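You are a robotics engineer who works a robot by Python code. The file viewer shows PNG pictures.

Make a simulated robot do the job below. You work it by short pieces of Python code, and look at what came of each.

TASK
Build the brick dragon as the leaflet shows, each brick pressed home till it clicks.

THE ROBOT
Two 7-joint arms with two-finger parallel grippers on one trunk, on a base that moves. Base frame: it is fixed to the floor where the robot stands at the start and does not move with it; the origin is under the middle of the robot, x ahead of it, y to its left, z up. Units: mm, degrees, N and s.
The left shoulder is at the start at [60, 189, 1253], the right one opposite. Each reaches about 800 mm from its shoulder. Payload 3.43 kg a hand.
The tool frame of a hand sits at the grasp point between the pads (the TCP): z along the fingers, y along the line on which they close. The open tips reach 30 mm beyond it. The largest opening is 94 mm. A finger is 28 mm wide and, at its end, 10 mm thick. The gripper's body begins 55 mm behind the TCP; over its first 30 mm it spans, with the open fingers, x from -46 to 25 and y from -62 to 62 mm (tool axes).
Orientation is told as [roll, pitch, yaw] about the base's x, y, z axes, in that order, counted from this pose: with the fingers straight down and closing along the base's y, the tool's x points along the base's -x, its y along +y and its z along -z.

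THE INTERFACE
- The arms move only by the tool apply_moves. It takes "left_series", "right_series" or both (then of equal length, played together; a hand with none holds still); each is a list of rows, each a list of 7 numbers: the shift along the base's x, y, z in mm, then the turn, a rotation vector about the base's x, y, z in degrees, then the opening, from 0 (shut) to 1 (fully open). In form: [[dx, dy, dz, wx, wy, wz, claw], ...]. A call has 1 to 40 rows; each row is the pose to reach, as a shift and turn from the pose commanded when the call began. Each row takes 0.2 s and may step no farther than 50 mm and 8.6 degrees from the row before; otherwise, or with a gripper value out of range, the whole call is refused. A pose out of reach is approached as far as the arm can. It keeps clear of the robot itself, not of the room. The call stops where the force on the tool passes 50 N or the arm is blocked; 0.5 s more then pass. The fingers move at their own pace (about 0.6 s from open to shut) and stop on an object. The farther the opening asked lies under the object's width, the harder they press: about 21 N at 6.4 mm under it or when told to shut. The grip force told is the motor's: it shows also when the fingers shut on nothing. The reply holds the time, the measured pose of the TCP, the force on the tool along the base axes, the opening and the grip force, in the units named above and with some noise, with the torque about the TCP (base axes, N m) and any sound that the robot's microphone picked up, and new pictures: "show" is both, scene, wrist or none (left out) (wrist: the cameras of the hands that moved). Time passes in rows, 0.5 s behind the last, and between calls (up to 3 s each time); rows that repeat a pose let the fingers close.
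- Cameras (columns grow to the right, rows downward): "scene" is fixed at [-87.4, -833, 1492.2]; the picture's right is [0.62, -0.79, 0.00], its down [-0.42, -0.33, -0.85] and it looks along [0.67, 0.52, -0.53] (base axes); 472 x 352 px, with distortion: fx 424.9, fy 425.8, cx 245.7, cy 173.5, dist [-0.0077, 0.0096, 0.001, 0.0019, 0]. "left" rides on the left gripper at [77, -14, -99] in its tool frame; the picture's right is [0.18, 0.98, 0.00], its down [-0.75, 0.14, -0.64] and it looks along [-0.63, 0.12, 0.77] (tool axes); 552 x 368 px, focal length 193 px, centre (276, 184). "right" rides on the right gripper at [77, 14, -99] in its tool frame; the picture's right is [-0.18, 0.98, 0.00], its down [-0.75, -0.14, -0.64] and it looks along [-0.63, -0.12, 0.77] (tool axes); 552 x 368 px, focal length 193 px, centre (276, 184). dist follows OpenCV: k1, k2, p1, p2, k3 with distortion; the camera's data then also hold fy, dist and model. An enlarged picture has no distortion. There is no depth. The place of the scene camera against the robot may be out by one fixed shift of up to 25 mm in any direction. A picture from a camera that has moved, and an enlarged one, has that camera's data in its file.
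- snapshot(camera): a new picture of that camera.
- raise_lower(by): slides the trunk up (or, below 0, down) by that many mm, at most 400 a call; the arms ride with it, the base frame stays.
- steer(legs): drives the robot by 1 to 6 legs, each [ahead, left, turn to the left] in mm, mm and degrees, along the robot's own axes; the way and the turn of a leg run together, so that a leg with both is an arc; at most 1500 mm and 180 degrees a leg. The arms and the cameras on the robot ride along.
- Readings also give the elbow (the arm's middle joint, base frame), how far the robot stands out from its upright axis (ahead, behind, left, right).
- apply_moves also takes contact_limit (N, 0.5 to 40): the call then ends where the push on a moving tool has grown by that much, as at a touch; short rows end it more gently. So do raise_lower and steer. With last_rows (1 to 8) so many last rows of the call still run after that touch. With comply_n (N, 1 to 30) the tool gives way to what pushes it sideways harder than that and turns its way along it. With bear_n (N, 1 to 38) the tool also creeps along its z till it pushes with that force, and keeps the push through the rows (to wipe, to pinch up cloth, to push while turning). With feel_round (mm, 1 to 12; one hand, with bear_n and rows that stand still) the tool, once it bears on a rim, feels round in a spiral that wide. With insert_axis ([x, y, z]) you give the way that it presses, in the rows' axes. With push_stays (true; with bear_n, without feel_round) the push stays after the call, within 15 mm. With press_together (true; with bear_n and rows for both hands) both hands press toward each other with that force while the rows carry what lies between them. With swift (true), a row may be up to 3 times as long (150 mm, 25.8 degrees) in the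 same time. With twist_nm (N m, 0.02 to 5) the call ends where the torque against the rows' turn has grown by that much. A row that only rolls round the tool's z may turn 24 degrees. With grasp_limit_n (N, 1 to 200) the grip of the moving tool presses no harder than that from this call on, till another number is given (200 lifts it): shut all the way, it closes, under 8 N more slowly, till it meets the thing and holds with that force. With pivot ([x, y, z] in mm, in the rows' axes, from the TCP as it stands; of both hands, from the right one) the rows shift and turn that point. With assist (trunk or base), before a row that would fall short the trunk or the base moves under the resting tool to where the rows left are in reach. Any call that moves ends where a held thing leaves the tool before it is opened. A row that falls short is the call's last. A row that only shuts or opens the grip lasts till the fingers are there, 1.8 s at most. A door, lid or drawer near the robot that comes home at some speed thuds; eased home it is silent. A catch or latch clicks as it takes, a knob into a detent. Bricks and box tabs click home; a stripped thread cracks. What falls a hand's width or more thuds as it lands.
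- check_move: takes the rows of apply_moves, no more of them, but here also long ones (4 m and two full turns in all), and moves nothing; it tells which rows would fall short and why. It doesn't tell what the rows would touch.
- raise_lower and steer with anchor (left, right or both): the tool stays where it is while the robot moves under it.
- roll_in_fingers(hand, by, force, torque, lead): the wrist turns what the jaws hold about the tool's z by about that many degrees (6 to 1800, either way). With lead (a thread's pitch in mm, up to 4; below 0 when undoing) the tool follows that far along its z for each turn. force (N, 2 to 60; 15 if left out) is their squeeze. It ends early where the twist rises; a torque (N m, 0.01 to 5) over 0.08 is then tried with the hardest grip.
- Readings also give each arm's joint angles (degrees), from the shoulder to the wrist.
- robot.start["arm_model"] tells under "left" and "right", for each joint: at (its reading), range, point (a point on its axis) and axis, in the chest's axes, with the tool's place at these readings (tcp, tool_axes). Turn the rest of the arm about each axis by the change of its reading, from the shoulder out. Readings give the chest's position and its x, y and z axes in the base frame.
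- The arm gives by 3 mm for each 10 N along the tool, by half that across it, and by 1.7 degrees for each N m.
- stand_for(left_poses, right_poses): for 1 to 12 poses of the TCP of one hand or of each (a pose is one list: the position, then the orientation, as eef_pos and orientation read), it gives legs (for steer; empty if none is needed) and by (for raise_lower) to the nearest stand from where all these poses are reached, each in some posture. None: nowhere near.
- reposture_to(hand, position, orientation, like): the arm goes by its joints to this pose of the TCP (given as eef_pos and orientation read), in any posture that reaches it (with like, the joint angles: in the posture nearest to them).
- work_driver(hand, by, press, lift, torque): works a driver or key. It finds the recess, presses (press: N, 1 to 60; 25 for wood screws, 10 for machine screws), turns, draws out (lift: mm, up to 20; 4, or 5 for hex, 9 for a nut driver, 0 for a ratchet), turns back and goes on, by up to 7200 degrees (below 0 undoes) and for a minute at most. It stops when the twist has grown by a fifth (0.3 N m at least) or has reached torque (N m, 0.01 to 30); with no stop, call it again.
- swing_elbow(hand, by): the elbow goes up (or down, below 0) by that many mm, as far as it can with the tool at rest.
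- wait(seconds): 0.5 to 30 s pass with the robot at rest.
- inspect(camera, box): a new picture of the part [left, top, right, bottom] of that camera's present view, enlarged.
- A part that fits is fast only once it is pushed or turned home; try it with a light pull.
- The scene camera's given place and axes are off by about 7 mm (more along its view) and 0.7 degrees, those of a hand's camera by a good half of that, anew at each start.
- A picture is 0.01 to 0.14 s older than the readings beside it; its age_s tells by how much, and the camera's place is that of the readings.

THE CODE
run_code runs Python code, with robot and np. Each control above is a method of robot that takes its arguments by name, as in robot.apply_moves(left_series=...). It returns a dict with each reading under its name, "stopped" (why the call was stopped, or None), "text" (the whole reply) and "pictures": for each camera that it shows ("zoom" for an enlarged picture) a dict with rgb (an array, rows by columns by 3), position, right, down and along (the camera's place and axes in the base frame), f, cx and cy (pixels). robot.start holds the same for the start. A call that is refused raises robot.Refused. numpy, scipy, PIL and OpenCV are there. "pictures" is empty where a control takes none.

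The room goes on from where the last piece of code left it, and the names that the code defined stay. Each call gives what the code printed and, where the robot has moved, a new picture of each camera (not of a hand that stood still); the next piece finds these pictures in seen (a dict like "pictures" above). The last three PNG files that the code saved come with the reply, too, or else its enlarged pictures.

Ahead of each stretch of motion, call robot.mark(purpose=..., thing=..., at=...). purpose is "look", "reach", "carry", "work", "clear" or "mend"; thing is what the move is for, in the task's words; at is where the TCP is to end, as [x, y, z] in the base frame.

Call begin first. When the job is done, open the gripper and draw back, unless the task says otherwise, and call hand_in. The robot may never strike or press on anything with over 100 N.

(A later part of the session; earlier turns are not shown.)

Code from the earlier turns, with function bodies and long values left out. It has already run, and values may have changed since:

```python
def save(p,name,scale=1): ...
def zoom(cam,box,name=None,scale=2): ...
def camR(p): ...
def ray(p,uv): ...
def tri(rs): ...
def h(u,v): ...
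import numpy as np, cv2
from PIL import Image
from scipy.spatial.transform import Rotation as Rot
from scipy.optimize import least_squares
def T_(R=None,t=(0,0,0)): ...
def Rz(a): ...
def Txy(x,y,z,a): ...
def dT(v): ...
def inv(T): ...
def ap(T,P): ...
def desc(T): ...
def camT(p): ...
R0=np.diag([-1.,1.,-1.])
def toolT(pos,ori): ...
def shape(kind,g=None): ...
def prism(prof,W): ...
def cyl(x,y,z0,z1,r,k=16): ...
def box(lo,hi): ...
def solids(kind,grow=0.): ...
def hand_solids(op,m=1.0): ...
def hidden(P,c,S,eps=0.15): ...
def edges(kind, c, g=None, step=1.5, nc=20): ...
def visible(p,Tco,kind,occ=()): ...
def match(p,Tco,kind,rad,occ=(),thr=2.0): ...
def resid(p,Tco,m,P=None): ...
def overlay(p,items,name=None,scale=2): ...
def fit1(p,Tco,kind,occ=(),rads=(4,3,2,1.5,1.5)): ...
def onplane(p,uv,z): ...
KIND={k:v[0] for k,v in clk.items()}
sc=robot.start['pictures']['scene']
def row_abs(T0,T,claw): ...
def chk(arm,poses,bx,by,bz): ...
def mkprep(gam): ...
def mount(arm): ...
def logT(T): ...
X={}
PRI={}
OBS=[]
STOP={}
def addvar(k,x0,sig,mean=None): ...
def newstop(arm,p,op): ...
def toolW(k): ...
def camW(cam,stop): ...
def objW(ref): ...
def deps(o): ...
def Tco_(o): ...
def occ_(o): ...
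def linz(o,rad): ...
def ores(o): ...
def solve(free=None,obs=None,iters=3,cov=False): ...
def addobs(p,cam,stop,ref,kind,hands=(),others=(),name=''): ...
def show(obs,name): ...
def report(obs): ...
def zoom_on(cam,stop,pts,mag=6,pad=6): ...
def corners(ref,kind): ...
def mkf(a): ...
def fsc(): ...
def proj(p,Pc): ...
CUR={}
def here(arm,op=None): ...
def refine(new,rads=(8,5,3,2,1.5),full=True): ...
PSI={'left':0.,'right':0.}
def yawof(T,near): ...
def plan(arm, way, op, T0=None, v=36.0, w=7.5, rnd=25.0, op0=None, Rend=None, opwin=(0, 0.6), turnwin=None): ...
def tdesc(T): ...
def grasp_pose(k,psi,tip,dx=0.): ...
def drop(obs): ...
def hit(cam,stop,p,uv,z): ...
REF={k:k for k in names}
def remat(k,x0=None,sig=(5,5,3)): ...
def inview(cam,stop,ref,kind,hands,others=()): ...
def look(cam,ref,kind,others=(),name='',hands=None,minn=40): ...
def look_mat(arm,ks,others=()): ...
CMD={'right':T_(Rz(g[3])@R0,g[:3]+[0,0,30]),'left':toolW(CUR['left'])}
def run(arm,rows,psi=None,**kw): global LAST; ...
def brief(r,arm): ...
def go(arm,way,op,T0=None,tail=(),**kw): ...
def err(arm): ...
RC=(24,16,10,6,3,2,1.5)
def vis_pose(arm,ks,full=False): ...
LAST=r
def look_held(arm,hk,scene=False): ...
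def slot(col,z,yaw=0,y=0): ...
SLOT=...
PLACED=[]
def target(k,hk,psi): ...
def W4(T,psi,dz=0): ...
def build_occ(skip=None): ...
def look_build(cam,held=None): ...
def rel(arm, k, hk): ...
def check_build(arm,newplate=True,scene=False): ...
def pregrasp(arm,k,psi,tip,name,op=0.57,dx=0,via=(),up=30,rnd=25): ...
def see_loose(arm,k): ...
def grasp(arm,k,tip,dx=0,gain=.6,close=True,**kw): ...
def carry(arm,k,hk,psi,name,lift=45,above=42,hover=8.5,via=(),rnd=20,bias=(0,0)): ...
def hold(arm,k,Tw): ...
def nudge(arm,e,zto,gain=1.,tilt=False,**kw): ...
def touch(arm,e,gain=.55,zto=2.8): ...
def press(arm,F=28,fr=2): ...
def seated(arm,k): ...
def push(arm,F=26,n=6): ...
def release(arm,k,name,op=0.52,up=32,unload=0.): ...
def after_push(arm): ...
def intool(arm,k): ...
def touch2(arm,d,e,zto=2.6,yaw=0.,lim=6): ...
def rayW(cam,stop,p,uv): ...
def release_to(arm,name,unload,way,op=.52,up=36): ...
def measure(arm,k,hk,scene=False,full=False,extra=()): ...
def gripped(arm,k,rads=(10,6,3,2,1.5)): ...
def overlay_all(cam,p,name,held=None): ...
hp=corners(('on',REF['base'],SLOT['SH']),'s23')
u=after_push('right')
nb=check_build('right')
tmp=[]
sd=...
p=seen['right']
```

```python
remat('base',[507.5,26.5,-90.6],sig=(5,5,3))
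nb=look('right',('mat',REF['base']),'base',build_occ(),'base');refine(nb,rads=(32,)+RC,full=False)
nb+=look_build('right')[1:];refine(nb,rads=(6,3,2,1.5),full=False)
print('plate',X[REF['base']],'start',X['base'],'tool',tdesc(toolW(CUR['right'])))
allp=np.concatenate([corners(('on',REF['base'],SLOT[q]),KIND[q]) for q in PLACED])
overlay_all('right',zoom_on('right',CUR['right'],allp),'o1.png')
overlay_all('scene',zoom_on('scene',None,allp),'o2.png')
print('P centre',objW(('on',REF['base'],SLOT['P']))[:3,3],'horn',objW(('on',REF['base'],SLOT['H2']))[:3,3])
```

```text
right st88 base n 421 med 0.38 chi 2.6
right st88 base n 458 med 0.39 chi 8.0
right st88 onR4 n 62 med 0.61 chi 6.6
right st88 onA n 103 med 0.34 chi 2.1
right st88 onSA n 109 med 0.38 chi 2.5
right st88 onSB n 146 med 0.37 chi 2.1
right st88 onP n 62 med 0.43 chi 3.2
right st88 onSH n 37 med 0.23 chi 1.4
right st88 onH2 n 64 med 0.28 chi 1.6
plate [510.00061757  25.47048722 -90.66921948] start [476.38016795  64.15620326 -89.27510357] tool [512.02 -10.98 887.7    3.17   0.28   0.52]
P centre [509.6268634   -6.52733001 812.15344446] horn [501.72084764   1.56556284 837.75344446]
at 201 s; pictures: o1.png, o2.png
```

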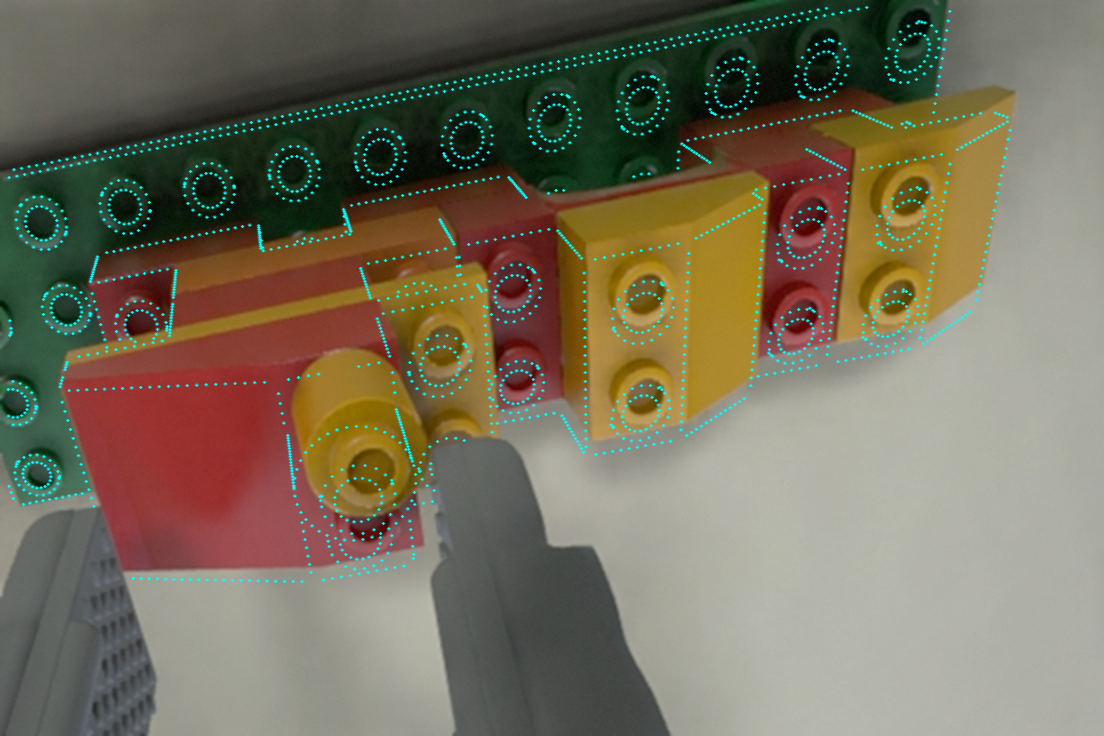

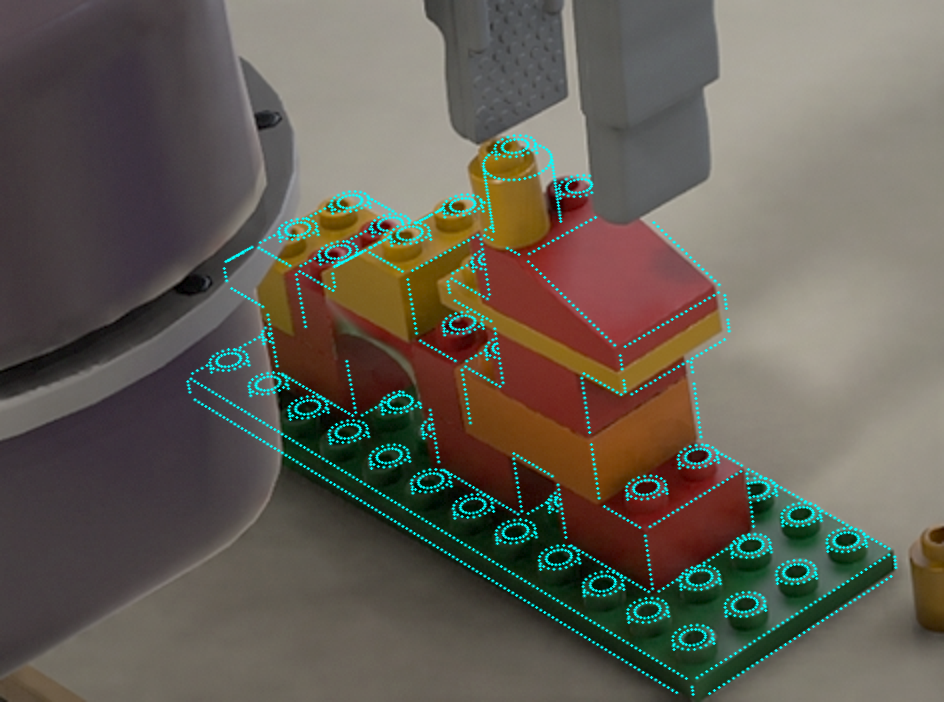

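```python
drop([o for o in OBS if o['stop']==CUR['right'] and o['name'] not in('H1','X1')])
X[CUR['right']][:]=0;ex=look_mat('right',['H1','X1']);refine(ex,rads=RC,full=False)
print(tdesc(toolW(CUR['right'])))
def body_occ(cam):  # the right shoulder hides the tail from the scene camera
    return None
def fit_rigid(T,views,parts,rads=(10,8,6,4,3,2,1.5,1.5),slots=None):
    slots=slots or {q:(np.eye(4) if q=='base' else SLOT[q]) for q in parts}
    for rad in rads:
        MM=[]
        for p,C,hands,mask in views:
            Ci=inv(C)
            for q in parts:
                occ=[(Ci@toolW(s),hand_solids(STOP[s]['op'],.5)) for s in hands]+[(Ci@T@slots[r],solids(KIND[r],.3)) for r in parts if r!=q]
                m=match(p,Ci@T@slots[q],KIND[q],rad,occ,thr=1.5)
                if m is None: continue
                if mask is not None:
                    ok=mask(m['q'])
                    if ok.sum()<5: continue
                    m={k:(v[ok] if isinstance(v,np.ndarray) and len(v)==len(ok) and k!='c' else v) for k,v in m.items()}
                MM.append((p,Ci,q,m))
        f=lambda v:np.concatenate([resid(p,Ci@T@dT(v)@slots[q],m) for p,Ci,q,m in MM])
        s=least_squares(f,np.zeros(6),loss='cauchy',f_scale=max(.4,rad/3),max_nfev=15);T=T@dT(s.x)
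    for p,Ci,q,m in MM: print(q,len(m['w']),'%.2f'%np.median(abs(resid(p,Ci@T@slots[q],m))),end=' | ')
    print();return T
def show_rigid(T,view,parts,name):
    p,C,hands,mask=view;Ci=inv(C);sl={q:(np.eye(4) if q=='base' else SLOT[q]) for q in parts}
    overlay(p,[(Ci@T@sl[q],KIND[q],[(Ci@toolW(s),hand_solids(STOP[s]['op'],0)) for s in hands]+[(Ci@T@sl[r],solids(KIND[r],.1)) for r in parts if r!=q]) for q in parts],name)
allp=np.r_[allp,corners(('mat',REF['base']),'base')]
pr=zoom_on('right',CUR['right'],allp);ps=zoom_on('scene',None,allp)
def scmask(p):
    def m(q):
        u=(q[:,0]+.5-p['cx'])/p['f']*sc['f']+sc['cx'];return u>128
    return m
views=[(pr,camW('right',CUR['right']),[CUR['right']],None),(ps,camW('scene',None),[CUR['right']],scmask(ps))]
parts=['base']+PLACED
TD=fit_rigid(objW(('mat',REF['base'])),views,parts);print(desc(TD))
show_rigid(TD,views[0],parts,'o1.png');show_rigid(TD,views[1],parts,'o2.png')
```

```text
right st88 H1 n 145 med 0.32 chi 1.2
right st88 X1 n 259 med 0.34 chi 3.4
[511.76 -11.33 889.06   3.49   0.37   0.63]
base 700 0.27 | R1 9 0.22 | R3 24 0.35 | R4 73 0.36 | A 236 0.46 | SA 159 0.47 | O 54 0.33 | SB 222 0.62 | R2 24 0.74 | P 111 0.54 | SH 146 0.43 | H2 101 0.77 | base 487 0.26 | R3 18 0.06 | R4 130 0.57 | A 127 0.45 | SA 48 0.37 | O 76 0.49 | SB 169 0.53 | R2 26 0.33 | P 81 0.49 | SH 146 0.29 | H2 106 0.80 | 
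[508.74  25.84 748.32   0.84  -0.6  -89.76]
at 201 s; pictures: o1.png, o2.png
```

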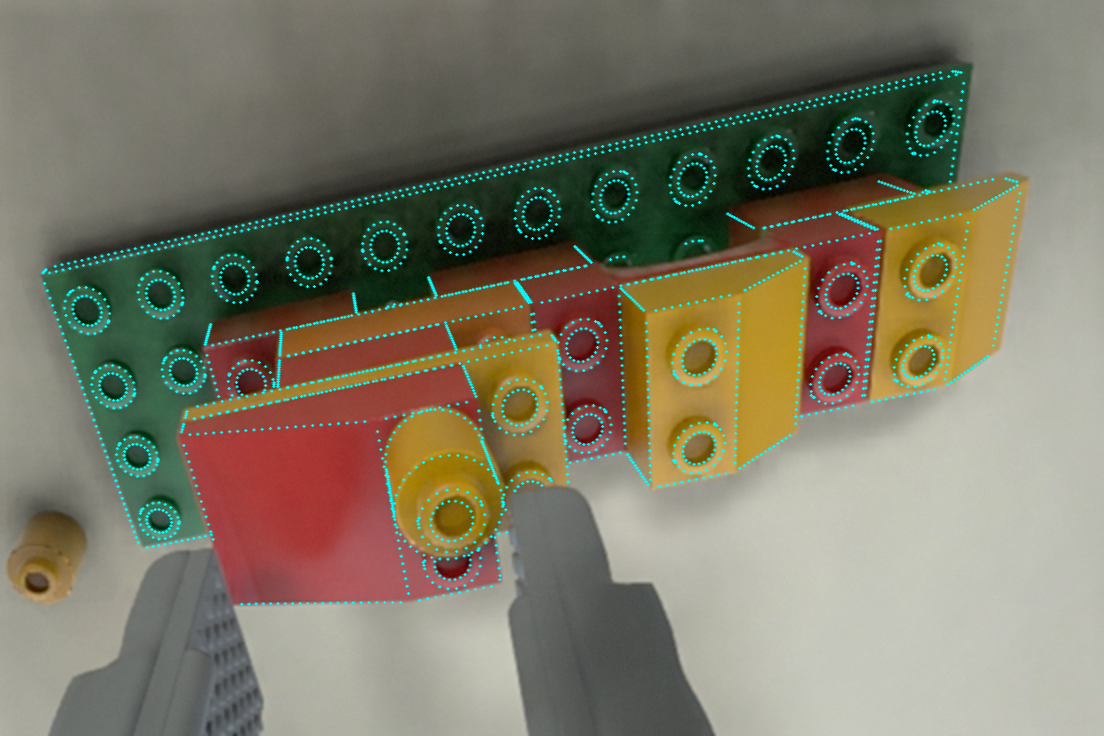

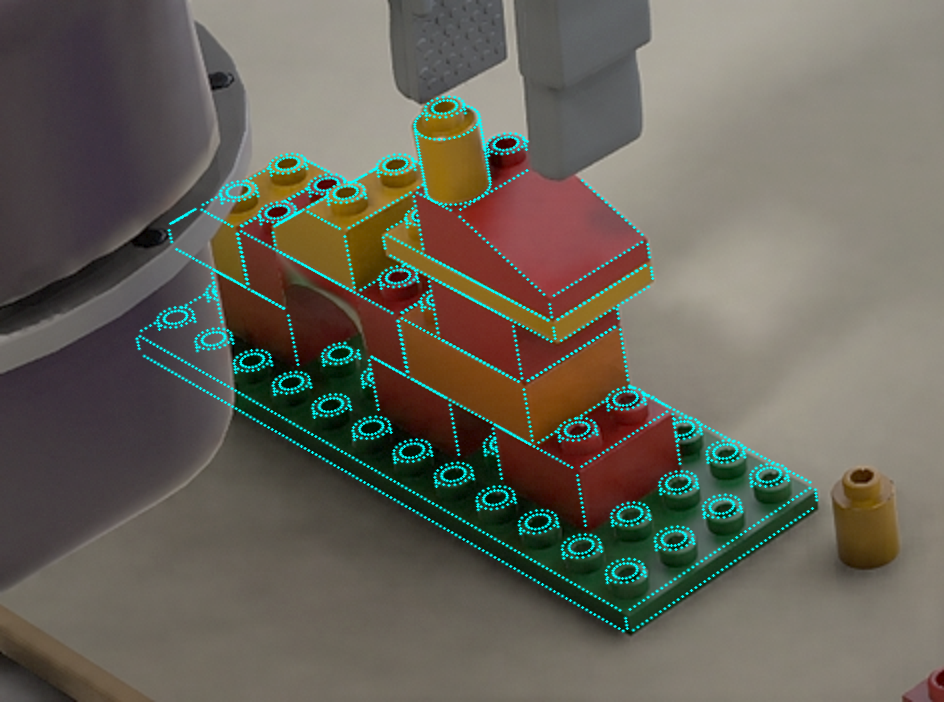

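```python
pk=zoom('right',[190,30,410,177],'s1.png')
Cw=camW('right',CUR['right'])
def loc(col,row,z): return [(col-5.5)*16,(row-1.5)*16,z]
pts=[(loc(11,0,10.8),(146,329)),(loc(11,3,10.8),(213,525)),(loc(0,0,10.8),(942,155)),(loc(1,1,49.2),(941,294)),(loc(1,2,49.2),(927,379)),(loc(4,1,68.4),(720,375)),(loc(4,2,68.4),(716,462)),(loc(6,1,74.8),(552,418)),(loc(7,1,113.2),(490,525)),(loc(5,1,49.2),(609,364)),(loc(5,2,49.2),(615,440))]
PP=np.array([a for a,b in pts]);UV=np.array([h(*b) for a,b in pts])
T0=Txy(508,26,748.15,-90)
s=least_squares(lambda v:(proj(pk,ap(inv(Cw)@T0@dT(v),PP))-UV).ravel(),np.zeros(6));TD=T0@dT(s.x);print(desc(TD),s.fun.round(1))
TD=fit_rigid(TD,views[:1],parts,rads=(4,3,2,1.5));print(desc(TD))
TD2=fit_rigid(TD,views,parts,rads=(4,3,2,1.5));print(desc(TD2))
show_rigid(TD2,views[0],parts,'o1.png');show_rigid(TD2,views[1],parts,'o2.png')
```

```text
[508.14  26.22 748.29   0.67  -0.35 -89.82] [-0.1 -0.7  0.1  0.2 -1.1  1.4 -1.   0.1  0.3 -0.4  0.5 -0.9  2.2 -1.6 -0.1  1.1 -1.7  1.2  0.9 -1.2  0.4  0.4]
base 832 0.18 | R1 17 0.26 | R3 24 0.21 | R4 72 0.13 | A 245 0.35 | SA 222 0.28 | O 52 0.38 | SB 223 0.27 | R2 24 0.33 | P 107 0.82 | SH 132 0.96 | H2 87 0.55 | 
[507.91  26.14 749.88   0.56  -0.02 -89.43]
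base 802 0.25 | R1 14 0.65 | R3 24 0.20 | R4 73 0.21 | A 246 0.40 | SA 204 0.77 | O 53 0.38 | SB 225 0.61 | R2 24 0.33 | P 109 0.71 | SH 134 0.49 | H2 83 0.62 | base 455 0.34 | R3 18 0.34 | R4 128 0.75 | A 115 0.70 | SA 44 1.00 | O 66 0.80 | SB 155 0.90 | R2 26 0.32 | P 81 0.36 | SH 143 0.36 | H2 89 0.77 | 
[508.28  26.05 749.06   0.71  -0.19 -89.55]
at 201 s; pictures: s1.png, o1.png, o2.png
```

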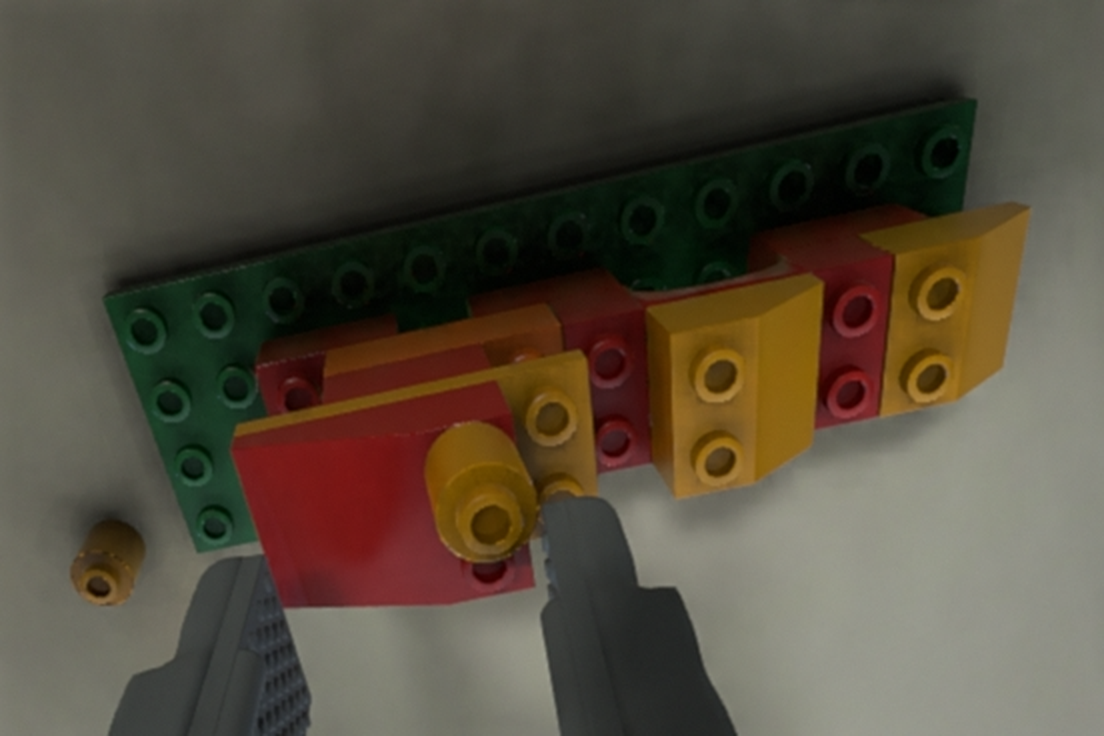

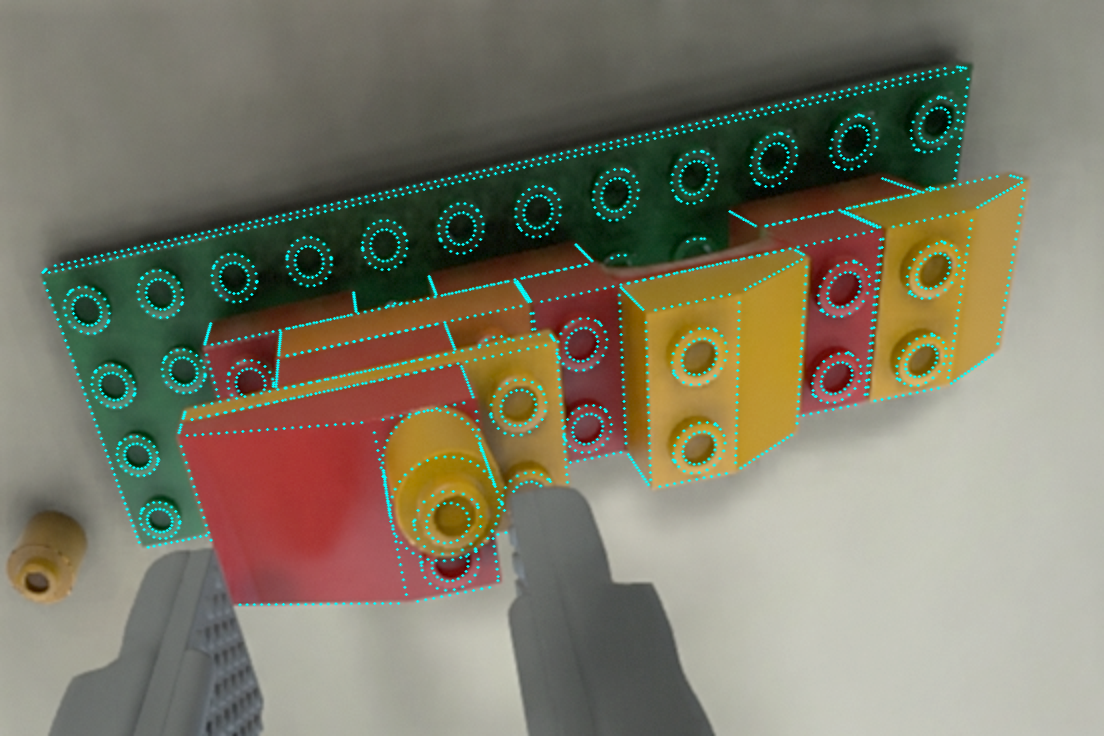

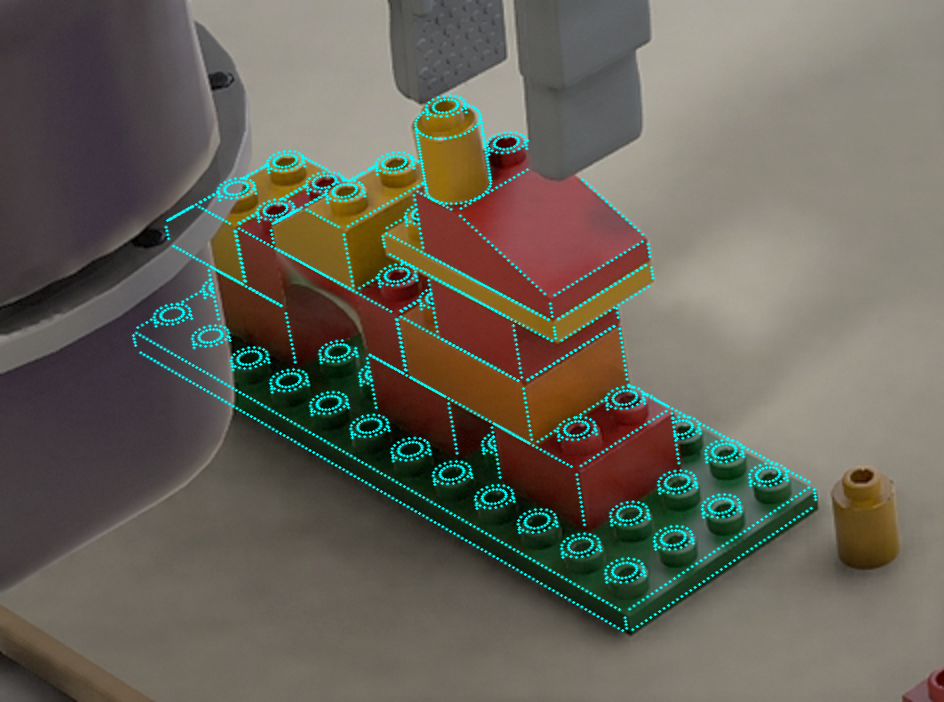

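```python
TS=fit_rigid(TD2,views[1:],parts,rads=(4,3,2,1.5,1.5));print('scene free',desc(TS))
def fit_parts(T,views,parts,which,sig=(1,1,1,.7,.7,.7)):
    out={}
    for q in which:
        v=np.zeros(6)
        for rad in (3,2,1.5):
            MM=[]
            for p,C,hands,mask in views:
                Ci=inv(C);sl={r:(np.eye(4) if r=='base' else SLOT[r]) for r in parts}
                occ=[(Ci@toolW(s),hand_solids(STOP[s]['op'],.5)) for s in hands]+[(Ci@T[id(p)]@sl[r],solids(KIND[r],.12)) for r in parts if r!=q]
                m=match(p,Ci@T[id(p)]@sl[q]@dT(v),KIND[q],rad,occ,thr=1.5)
                if m is None: continue
                if mask is not None:
                    ok=mask(m['q'])
                    if ok.sum()<5: continue
                    m={k:(x[ok] if isinstance(x,np.ndarray) and len(x)==len(ok) and k!='c' else x) for k,x in m.items()}
                MM.append((p,Ci@T[id(p)]@sl[q],m))
            v=least_squares(lambda v:np.concatenate([resid(p,A@dT(v),m) for p,A,m in MM]+[v/np.array(sig)*.5]),v,loss='cauchy',f_scale=.5).x
        print(q,v.round(2),sum(len(m['w']) for _,_,m in MM));out[q]=v
    return out
low=['base','R1','R3','R4','A','SA','SB']
TSl=fit_rigid(TS,views[1:],parts,rads=(2,1.5));THl=fit_rigid(TD,views[:1],parts,rads=(2,1.5))
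print(desc(TSl),desc(THl))
fit_parts({id(pr):THl,id(ps):TSl},views,parts,parts);
show_rigid(TSl,views[1],parts,'o2.png');show_rigid(THl,views[0],parts,'o1.png')
```

```text
base 674 0.21 | R3 17 0.05 | R4 150 0.40 | A 130 0.43 | SA 50 0.57 | O 74 0.36 | SB 169 0.35 | R2 25 0.13 | P 74 0.75 | SH 140 0.64 | H2 85 0.88 | 
scene free [503.49  18.09 754.12   0.67  -0.59 -89.92]
base 673 0.21 | R3 17 0.05 | R4 150 0.41 | A 130 0.43 | SA 49 0.57 | O 74 0.36 | SB 169 0.36 | R2 25 0.12 | P 74 0.75 | SH 138 0.63 | H2 84 0.85 | 
base 856 0.14 | R1 16 0.10 | R3 24 0.21 | R4 74 0.12 | A 246 0.33 | SA 223 0.25 | O 53 0.36 | SB 224 0.21 | R2 24 0.48 | P 98 1.00 | SH 109 0.99 | H2 98 0.36 | 
[503.45  18.04 754.16   0.67  -0.59 -89.92] [507.8   26.13 749.91   0.37   0.04 -89.36]
base [ 0.   -0.19 -0.05 -0.42 -0.    0.12] 1547
R1 [-0.08 -0.02 -0.09 -0.11 -0.01 -0.1 ] 36
R3 [ 0.17 -0.04  0.72  0.17  0.07  0.18] 96
R4 [-0.36  0.04  0.09 -0.1   1.44  0.3 ] 250
A [ 0.12 -0.19  0.13 -0.5   0.14  0.17] 451
SA [ 0.11  0.05 -0.09  0.39  0.08  0.07] 281
O [0.15 0.05 0.54 0.53 0.2  0.22] 249
SB [ 0.11 -0.05  0.04  0.28 -0.44 -0.11] 457
R2 [-0.03 -0.1   0.38  0.74  0.18  0.15] 154
P [-0.18 -0.68  0.67 -0.41 -0.84  0.23] 312
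SH [-0.25 -0.48  0.15  0.   -1.43 -0.03] 361
H2 [-0.9  -0.94  0.63  0.03  2.7   0.  ] 250
at 201 s; pictures: o2.png, o1.png
```

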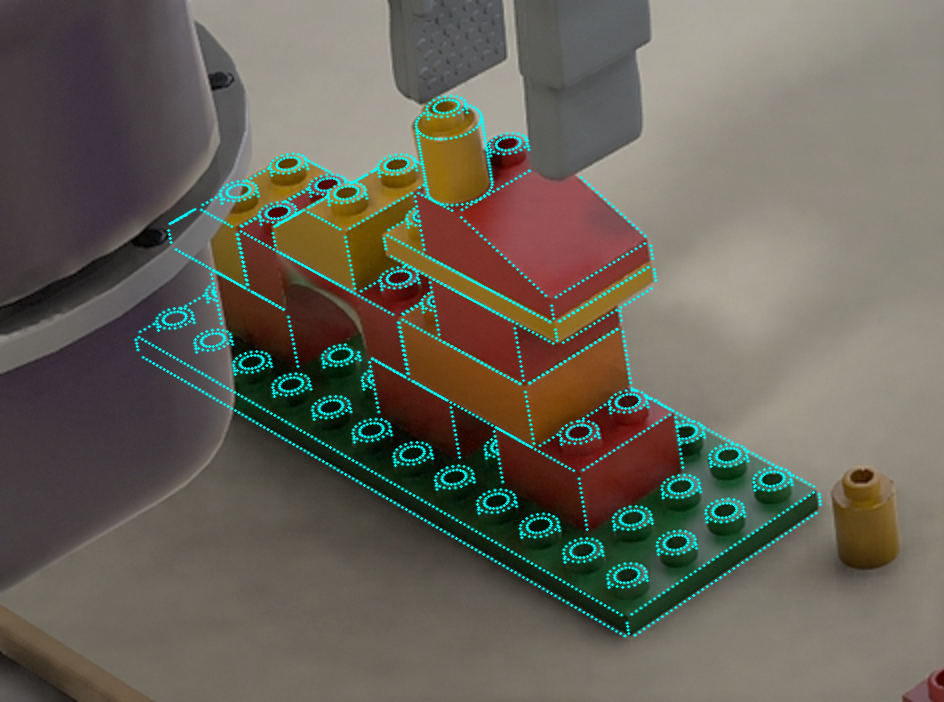

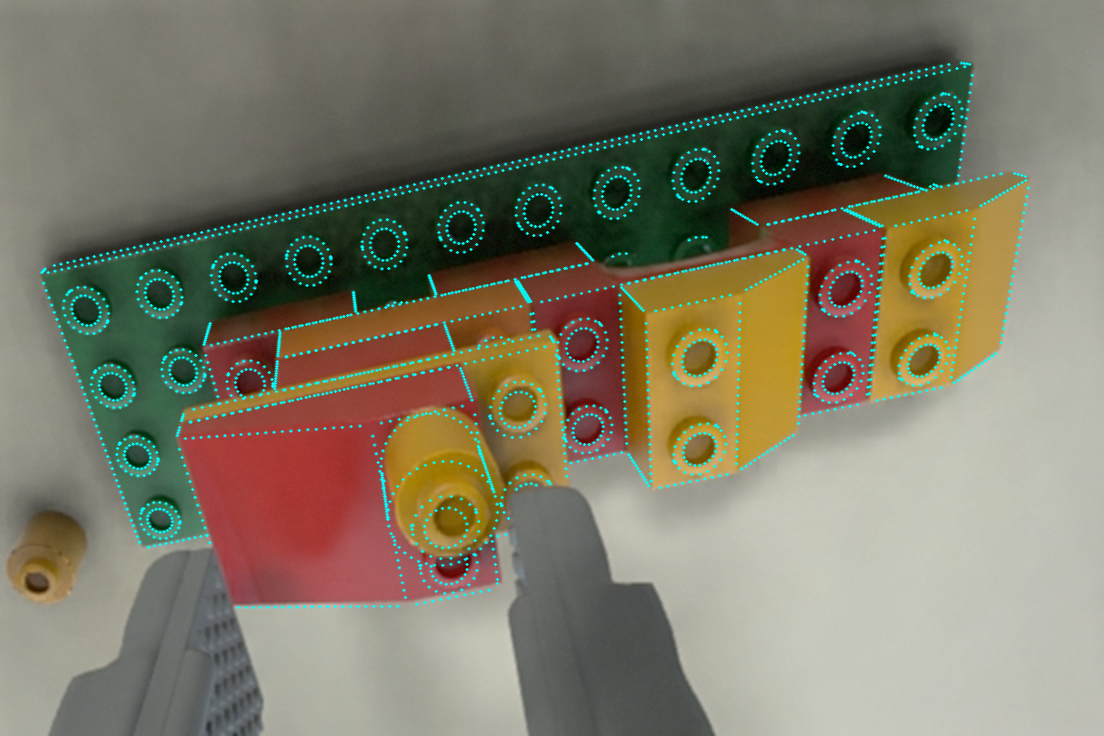

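```python
def big(cam,box,name,sc_=2,gam=.65):
    z=robot.inspect(camera=cam,box=box)['pictures']['zoom'];im=Image.fromarray((255*(z['rgb']/255.)**gam).astype(np.uint8))
    im.resize((im.width*sc_,im.height*sc_),Image.LANCZOS).save(name);return z
big('scene',[132,186,172,216],'s1.png');big('scene',[128,200,176,236],'s2.png');big('right',[232,84,324,145],'s3.png');
```

```text
at 201 s; pictures: s1.png, s2.png, s3.png
```

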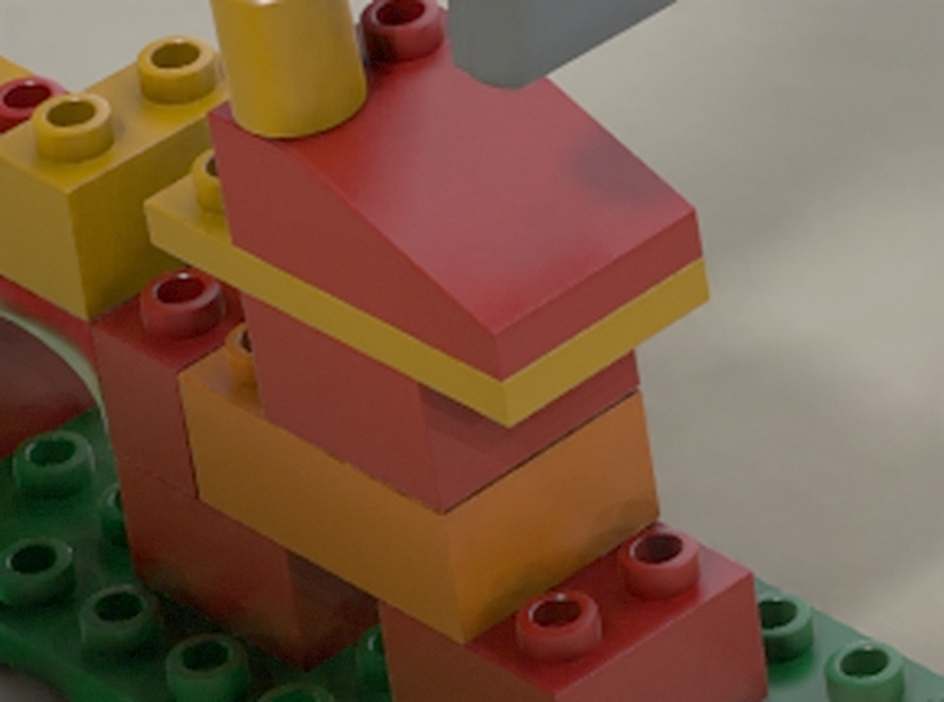

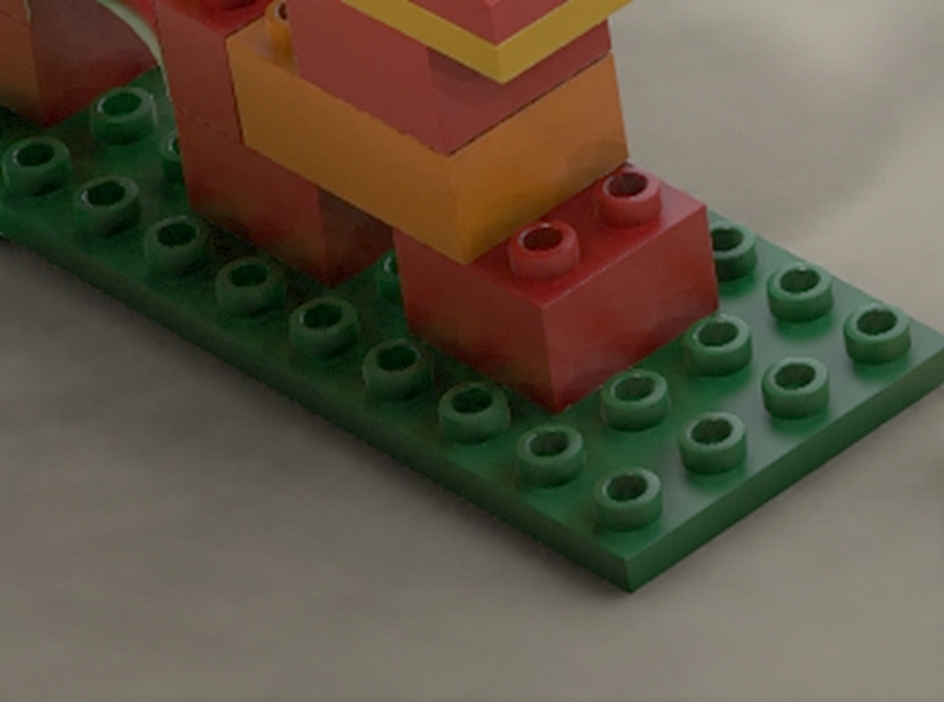

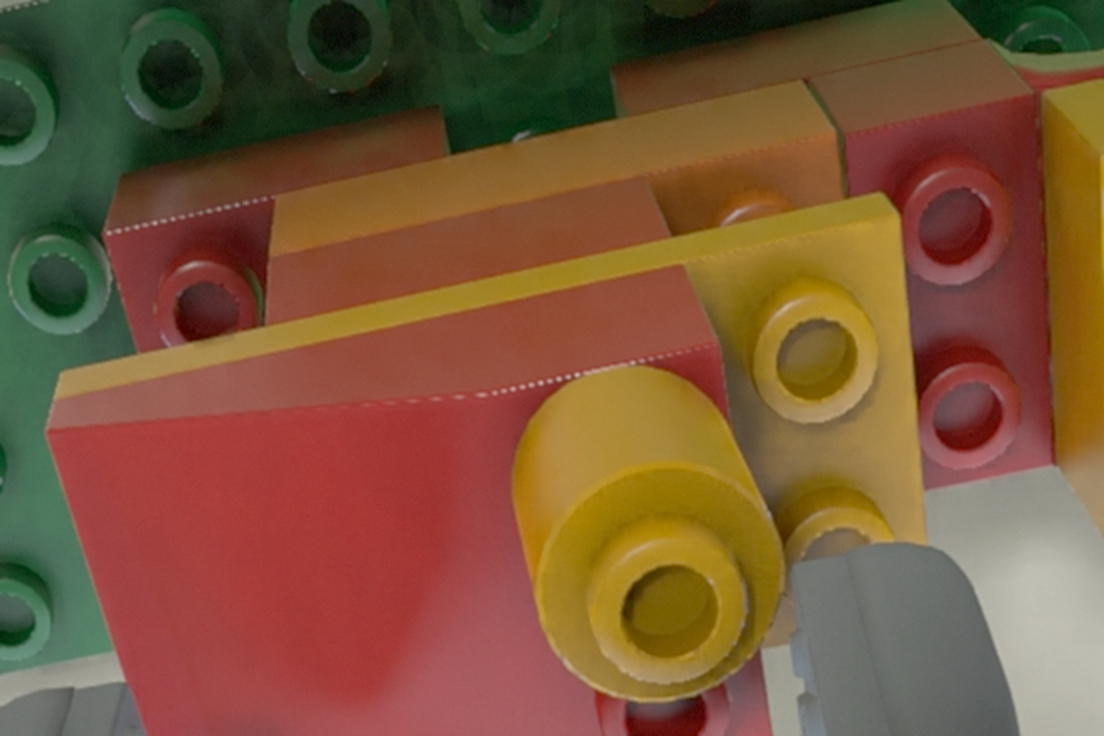

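```python
r=robot.wait(seconds=1.0);LAST=r;brief(r,'right')
big('scene',[132,186,172,216],'s1.png')
here('right');ex=look_mat('right',['H1','X1']);refine(ex,rads=RC,full=False);print(tdesc(toolW(CUR['right'])))
pr=zoom_on('right',CUR['right'],allp);ps=zoom_on('scene',None,allp)
views=[(pr,camW('right',CUR['right']),[CUR['right']],None),(ps,camW('scene',None),[CUR['right']],scmask(ps))]
THl=fit_rigid(THl,views[:1],parts,rads=(8,6,4,3,2,1.5));print(desc(THl));show_rigid(THl,views[0],parts,'o1.png')
```

```text
t 202.1 stopped None pos [510.1, -10.6, 888.4] [2.7, 0.1, 0.8] F [-0.6, -0.1, 1.3] M [0.0, 0.0, -0.01] open 40.9 grip 0.0
   >> left_mean force: [-0.04, 0.18, -0.08]
   >> right_mean force: [-0.02, -0.42, 0.01]
   >> stops so far: 1, the hardest at 55 N
right st89 H1 n 142 med 0.26 chi 1.1
right st89 X1 n 254 med 0.33 chi 4.2
[510.49 -10.78 889.99   2.78   0.01   0.6 ]
base 697 0.17 | R1 16 0.32 | R3 23 0.09 | R4 74 0.28 | A 252 0.37 | SA 223 0.22 | O 50 0.37 | SB 224 0.23 | R2 24 0.17 | P 101 0.73 | SH 119 0.82 | H2 84 0.53 | 
[508.14  26.06 749.62   0.46  -0.03 -89.5 ]
at 202 s; pictures: scene, s1.png, o1.png
```

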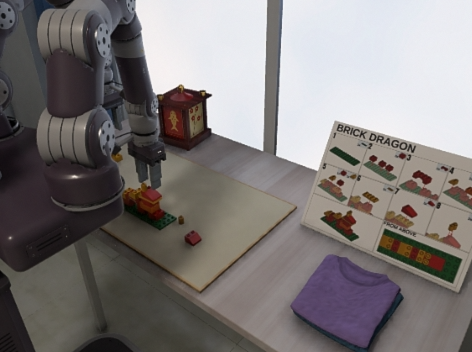

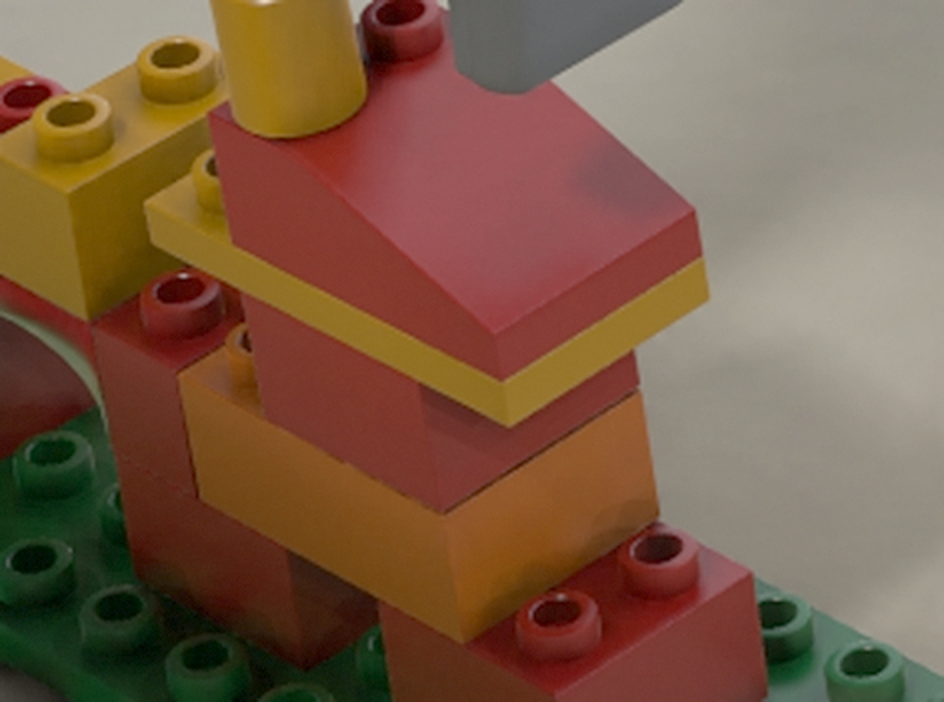

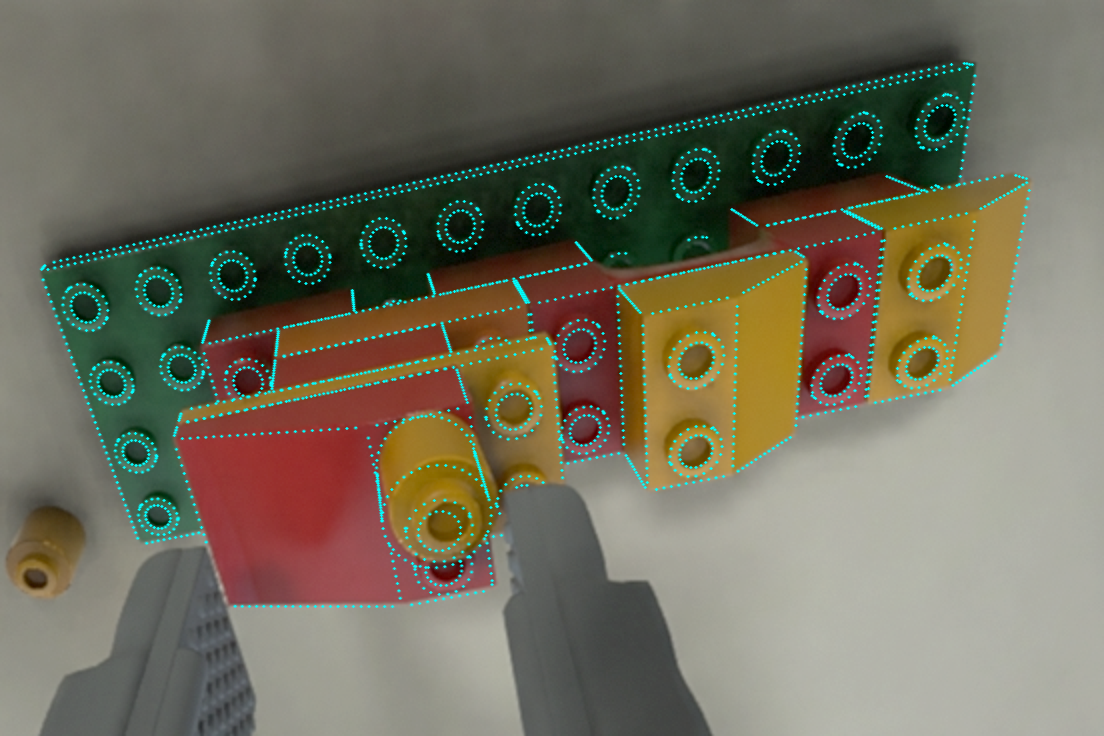

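```python
HEAD=['R2','P','SH','H2']
X[REF['base']][:]=[508.1,26.1,-89.5];PRI[REF['base']]=(X[REF['base']].copy(),np.array([5,5,3.]))
def look_low(cam):
    out=look(cam,('mat',REF['base']),'base',build_occ(),'base')
    for k in PLACED:
        if k not in HEAD: out+=look(cam,('on',REF['base'],SLOT[k]),KIND[k],build_occ(k),'on'+k,minn=60)
    return out
nb=look_low('right');refine(nb,rads=(12,8,6,4,3,2,1.5),full=False);report(ex)
print('plate',X[REF['base']],'tool',tdesc(toolW(CUR['right'])),X[CUR['right']].round(2))
overlay_all('right',pr,'o1.png');overlay_all('scene',ps,'o2.png')
TP=objW(('on',REF['base'],SLOT['P']));print(TP[:3,3])
```

```text
right st89 base n 802 med 0.13 chi 4.9
right st89 onR4 n 79 med 0.47 chi 7.2
right st89 onA n 242 med 0.44 chi 4.5
right st89 onSA n 187 med 0.25 chi 3.2
right st89 onSB n 224 med 0.44 chi 10.7
right st89 H1 n 142 med 0.26 chi 6.4
right st89 X1 n 254 med 0.33 chi 9.4
plate [508.60911023  25.63708354 -89.47618076] tool [511.31 -10.88 888.73   2.61   0.1    0.48] [-1.   -0.8  -0.53 -0.01 -0.07  0.14]
[508.901662    -6.36157915 812.15343863]
at 202 s; pictures: o1.png, o2.png
```

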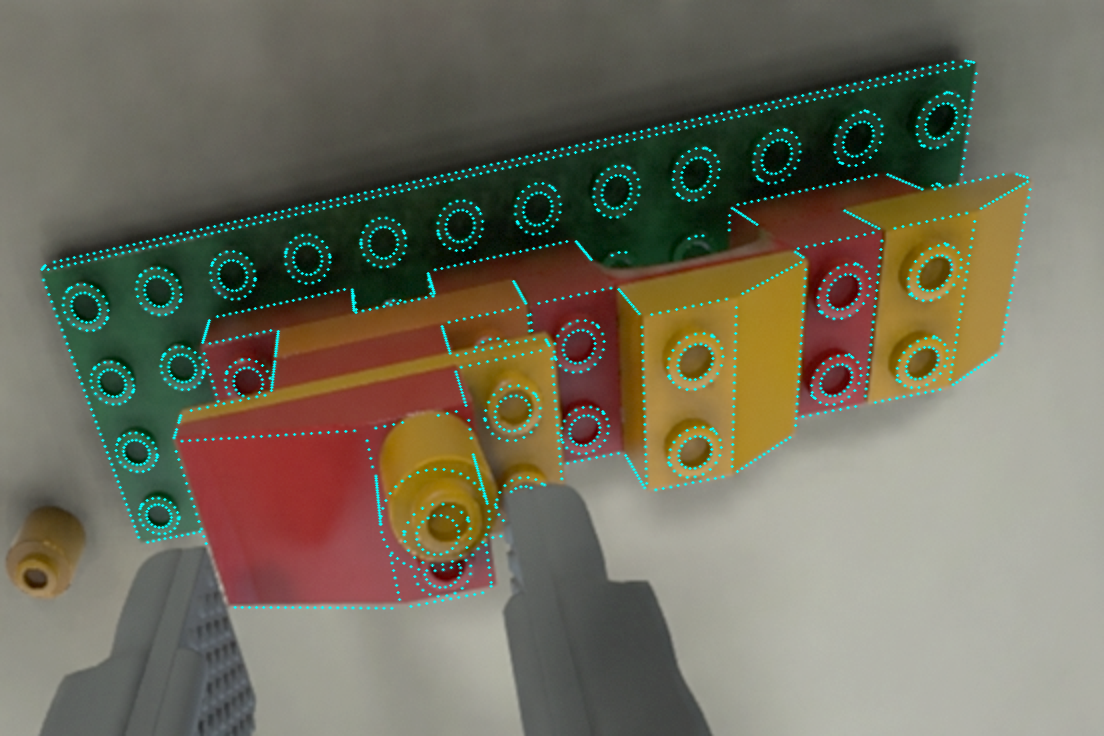

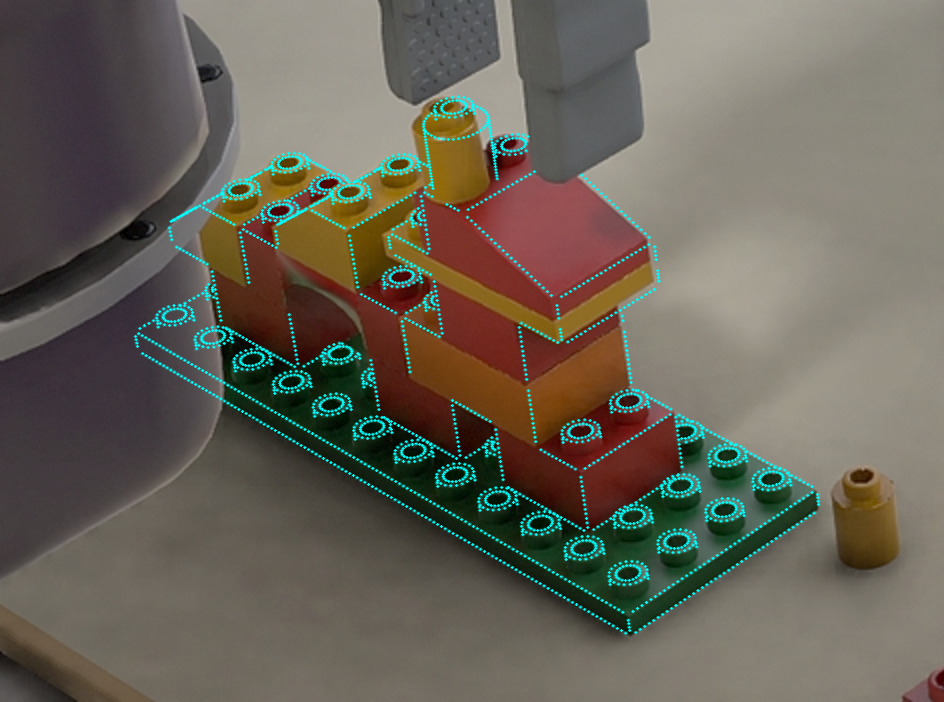

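```python
import inspect as _ins
print(LAST['text'])
print(tdesc(toolW(CUR['right'])), tdesc(CMD['right']))
s=robot.snapshot(camera='scene')['pictures']['scene']
Image.fromarray(s['rgb']).resize((944,704),Image.LANCZOS).save('s.png')
here('right')
p=robot.snapshot(camera='right')['pictures']['right']
Image.fromarray(p['rgb']).resize((1104,736),Image.LANCZOS).save('r.png')
print(tdesc(toolW(CUR['right'])))
print(X[REF['base']], REF, HEAD)
print(SLOT)
```

```text
clock: 202.1
left_eef_pos: [588.8, 258.7, 932.6]
left_orientation: [0.0, 0.1, 90.7]
left_ft_force: [-0.7, -0.1, -0.5]
left_mean force: [-0.04, 0.18, -0.08]
left_ft_torque: [0.01, 0.05, 0.0]
left_opening: 48.7
left_grip_force: 0.0
left_joint angles: [11.5, 26.3, 26.0, 105.4, 0.3, 22.3, 79.0]
left_elbow: [456.2, 234.7, 1376.2]
right_eef_pos: [510.1, -10.6, 888.4]
right_orientation: [2.7, 0.1, 0.8]
right_ft_force: [-0.6, -0.1, 1.3]
right_mean force: [-0.02, -0.42, 0.01]
right_ft_torque: [0.0, 0.0, -0.01]
right_opening: 40.9
right_grip_force: 0.0
right_joint angles: [-32.1, 22.1, 42.1, 101.9, 10.5, 12.7, 21.2]
right_elbow: [429.3, -73.3, 1347.3]
trunk travel left (down, up): [-737.0, 253.0]
robot x, y, heading: [183.5, 1.1, 0.2]
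stands out: [455.0, 232.0, 306.0, 278.0]
chest position: [182.8, 1.0, 1163.1]
chest axes: [[1.0, 0.0001, -0.0014], [-0.0001, 1.0, -0.0008], [0.0014, 0.0008, 1.0]]
stops so far: 1, the hardest at 55 N
[511.31 -10.88 888.73   2.61   0.1    0.48] [511.91 -11.25 888.73   3.41   0.41   0.62]
[510.3  -10.07 888.24   2.6    0.17   0.62]
[508.60911023  25.63708354 -89.47618076] {'base': 'base_210', 'SA': 'SA_89', 'R1': 'R1_24', 'R2': 'R2_134', 'O': 'O_104', 'P': 'P_149', 'R3': 'R3_45', 'SB': 'SB_119', 'R4': 'R4_61', 'A': 'A_74', 'H1': 'H1_209', 'H2': 'H2_178', 'X1': 'X1', 'SH': 'SH_164'} ['R2', 'P', 'SH', 'H2']
{'R1': array([[  1. ,   0. ,   0. , -64. ],
       [  0. ,   1. ,   0. ,   0. ],
       [  0. ,   0. ,   1. ,   6.4],
       [  0. ,   0. ,   0. ,   1. ]]), 'R3': array([[1. , 0. , 0. , 0. ],
       [0. , 1. , 0. , 0. ],
       [0. , 0. , 1. , 6.4],
       [0. , 0. , 0. , 1. ]]), 'R4': array([[ 1. ,  0. ,  0. , 48. ],
       [ 0. ,  1. ,  0. ,  0. ],
       [ 0. ,  0. ,  1. ,  6.4],
       [ 0. ,  0. ,  0. ,  1. ]]), 'A': array([[  1. ,   0. ,   0. , -32. ],
       [  0. ,   1. ,   0. ,   0. ],
       [  0. ,   0. ,   1. ,  25.6],
       [  0. ,   0. ,   0. ,   1. ]]), 'SA': array([[ -1. ,  -0. ,   0. , -80. ],
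       [  0. ,  -1. ,   0. ,   0. ],
       [  0. ,   0. ,   1. ,  25.6],
       [  0. ,   0. ,   0. ,   1. ]]), 'O': array([[ 1. ,  0. ,  0. , 24. ],
       [ 0. ,  1. ,  0. ,  0. ],
       [ 0. ,  0. ,  1. , 25.6],
       [ 0. ,  0. ,  0. ,  1. ]]), 'R2': array([[ 1. ,  0. ,  0. , 32. ],
       [ 0. ,  1. ,  0. ,  0. ],
       [ 0. ,  0. ,  1. , 44.8],
       [ 0. ,  0. ,  0. ,  1. ]]), 'SB': array([[ -1. ,  -0. ,   0. , -32. ],
       [  0. ,  -1. ,   0. ,   0. ],
       [  0. ,   0. ,   1. ,  44.8],
       [  0. ,   0. ,   0. ,   1. ]]), 'P': array([[ 1.,  0.,  0., 32.],
       [ 0.,  1.,  0.,  0.],
       [ 0.,  0.,  1., 64.],
       [ 0.,  0.,  0.,  1.]]), 'SH': array([[ 1. ,  0. ,  0. , 40. ],
       [ 0. ,  1. ,  0. ,  0. ],
       [ 0. ,  0. ,  1. , 70.4],
       [ 0. ,  0. ,  0. ,  1. ]]), 'H1': array([[ 1. ,  0. ,  0. , 24. ],
       [ 0. ,  1. ,  0. ,  8. ],
       [ 0. ,  0. ,  1. , 89.6],
       [ 0. ,  0. ,  0. ,  1. ]]), 'H2': array([[ 1. ,  0. ,  0. , 24. ],
       [ 0. ,  1. ,  0. , -8. ],
       [ 0. ,  0. ,  1. , 89.6],
       [ 0. ,  0. ,  0. ,  1. ]])}
at 202 s; pictures: s.png, r.png
```

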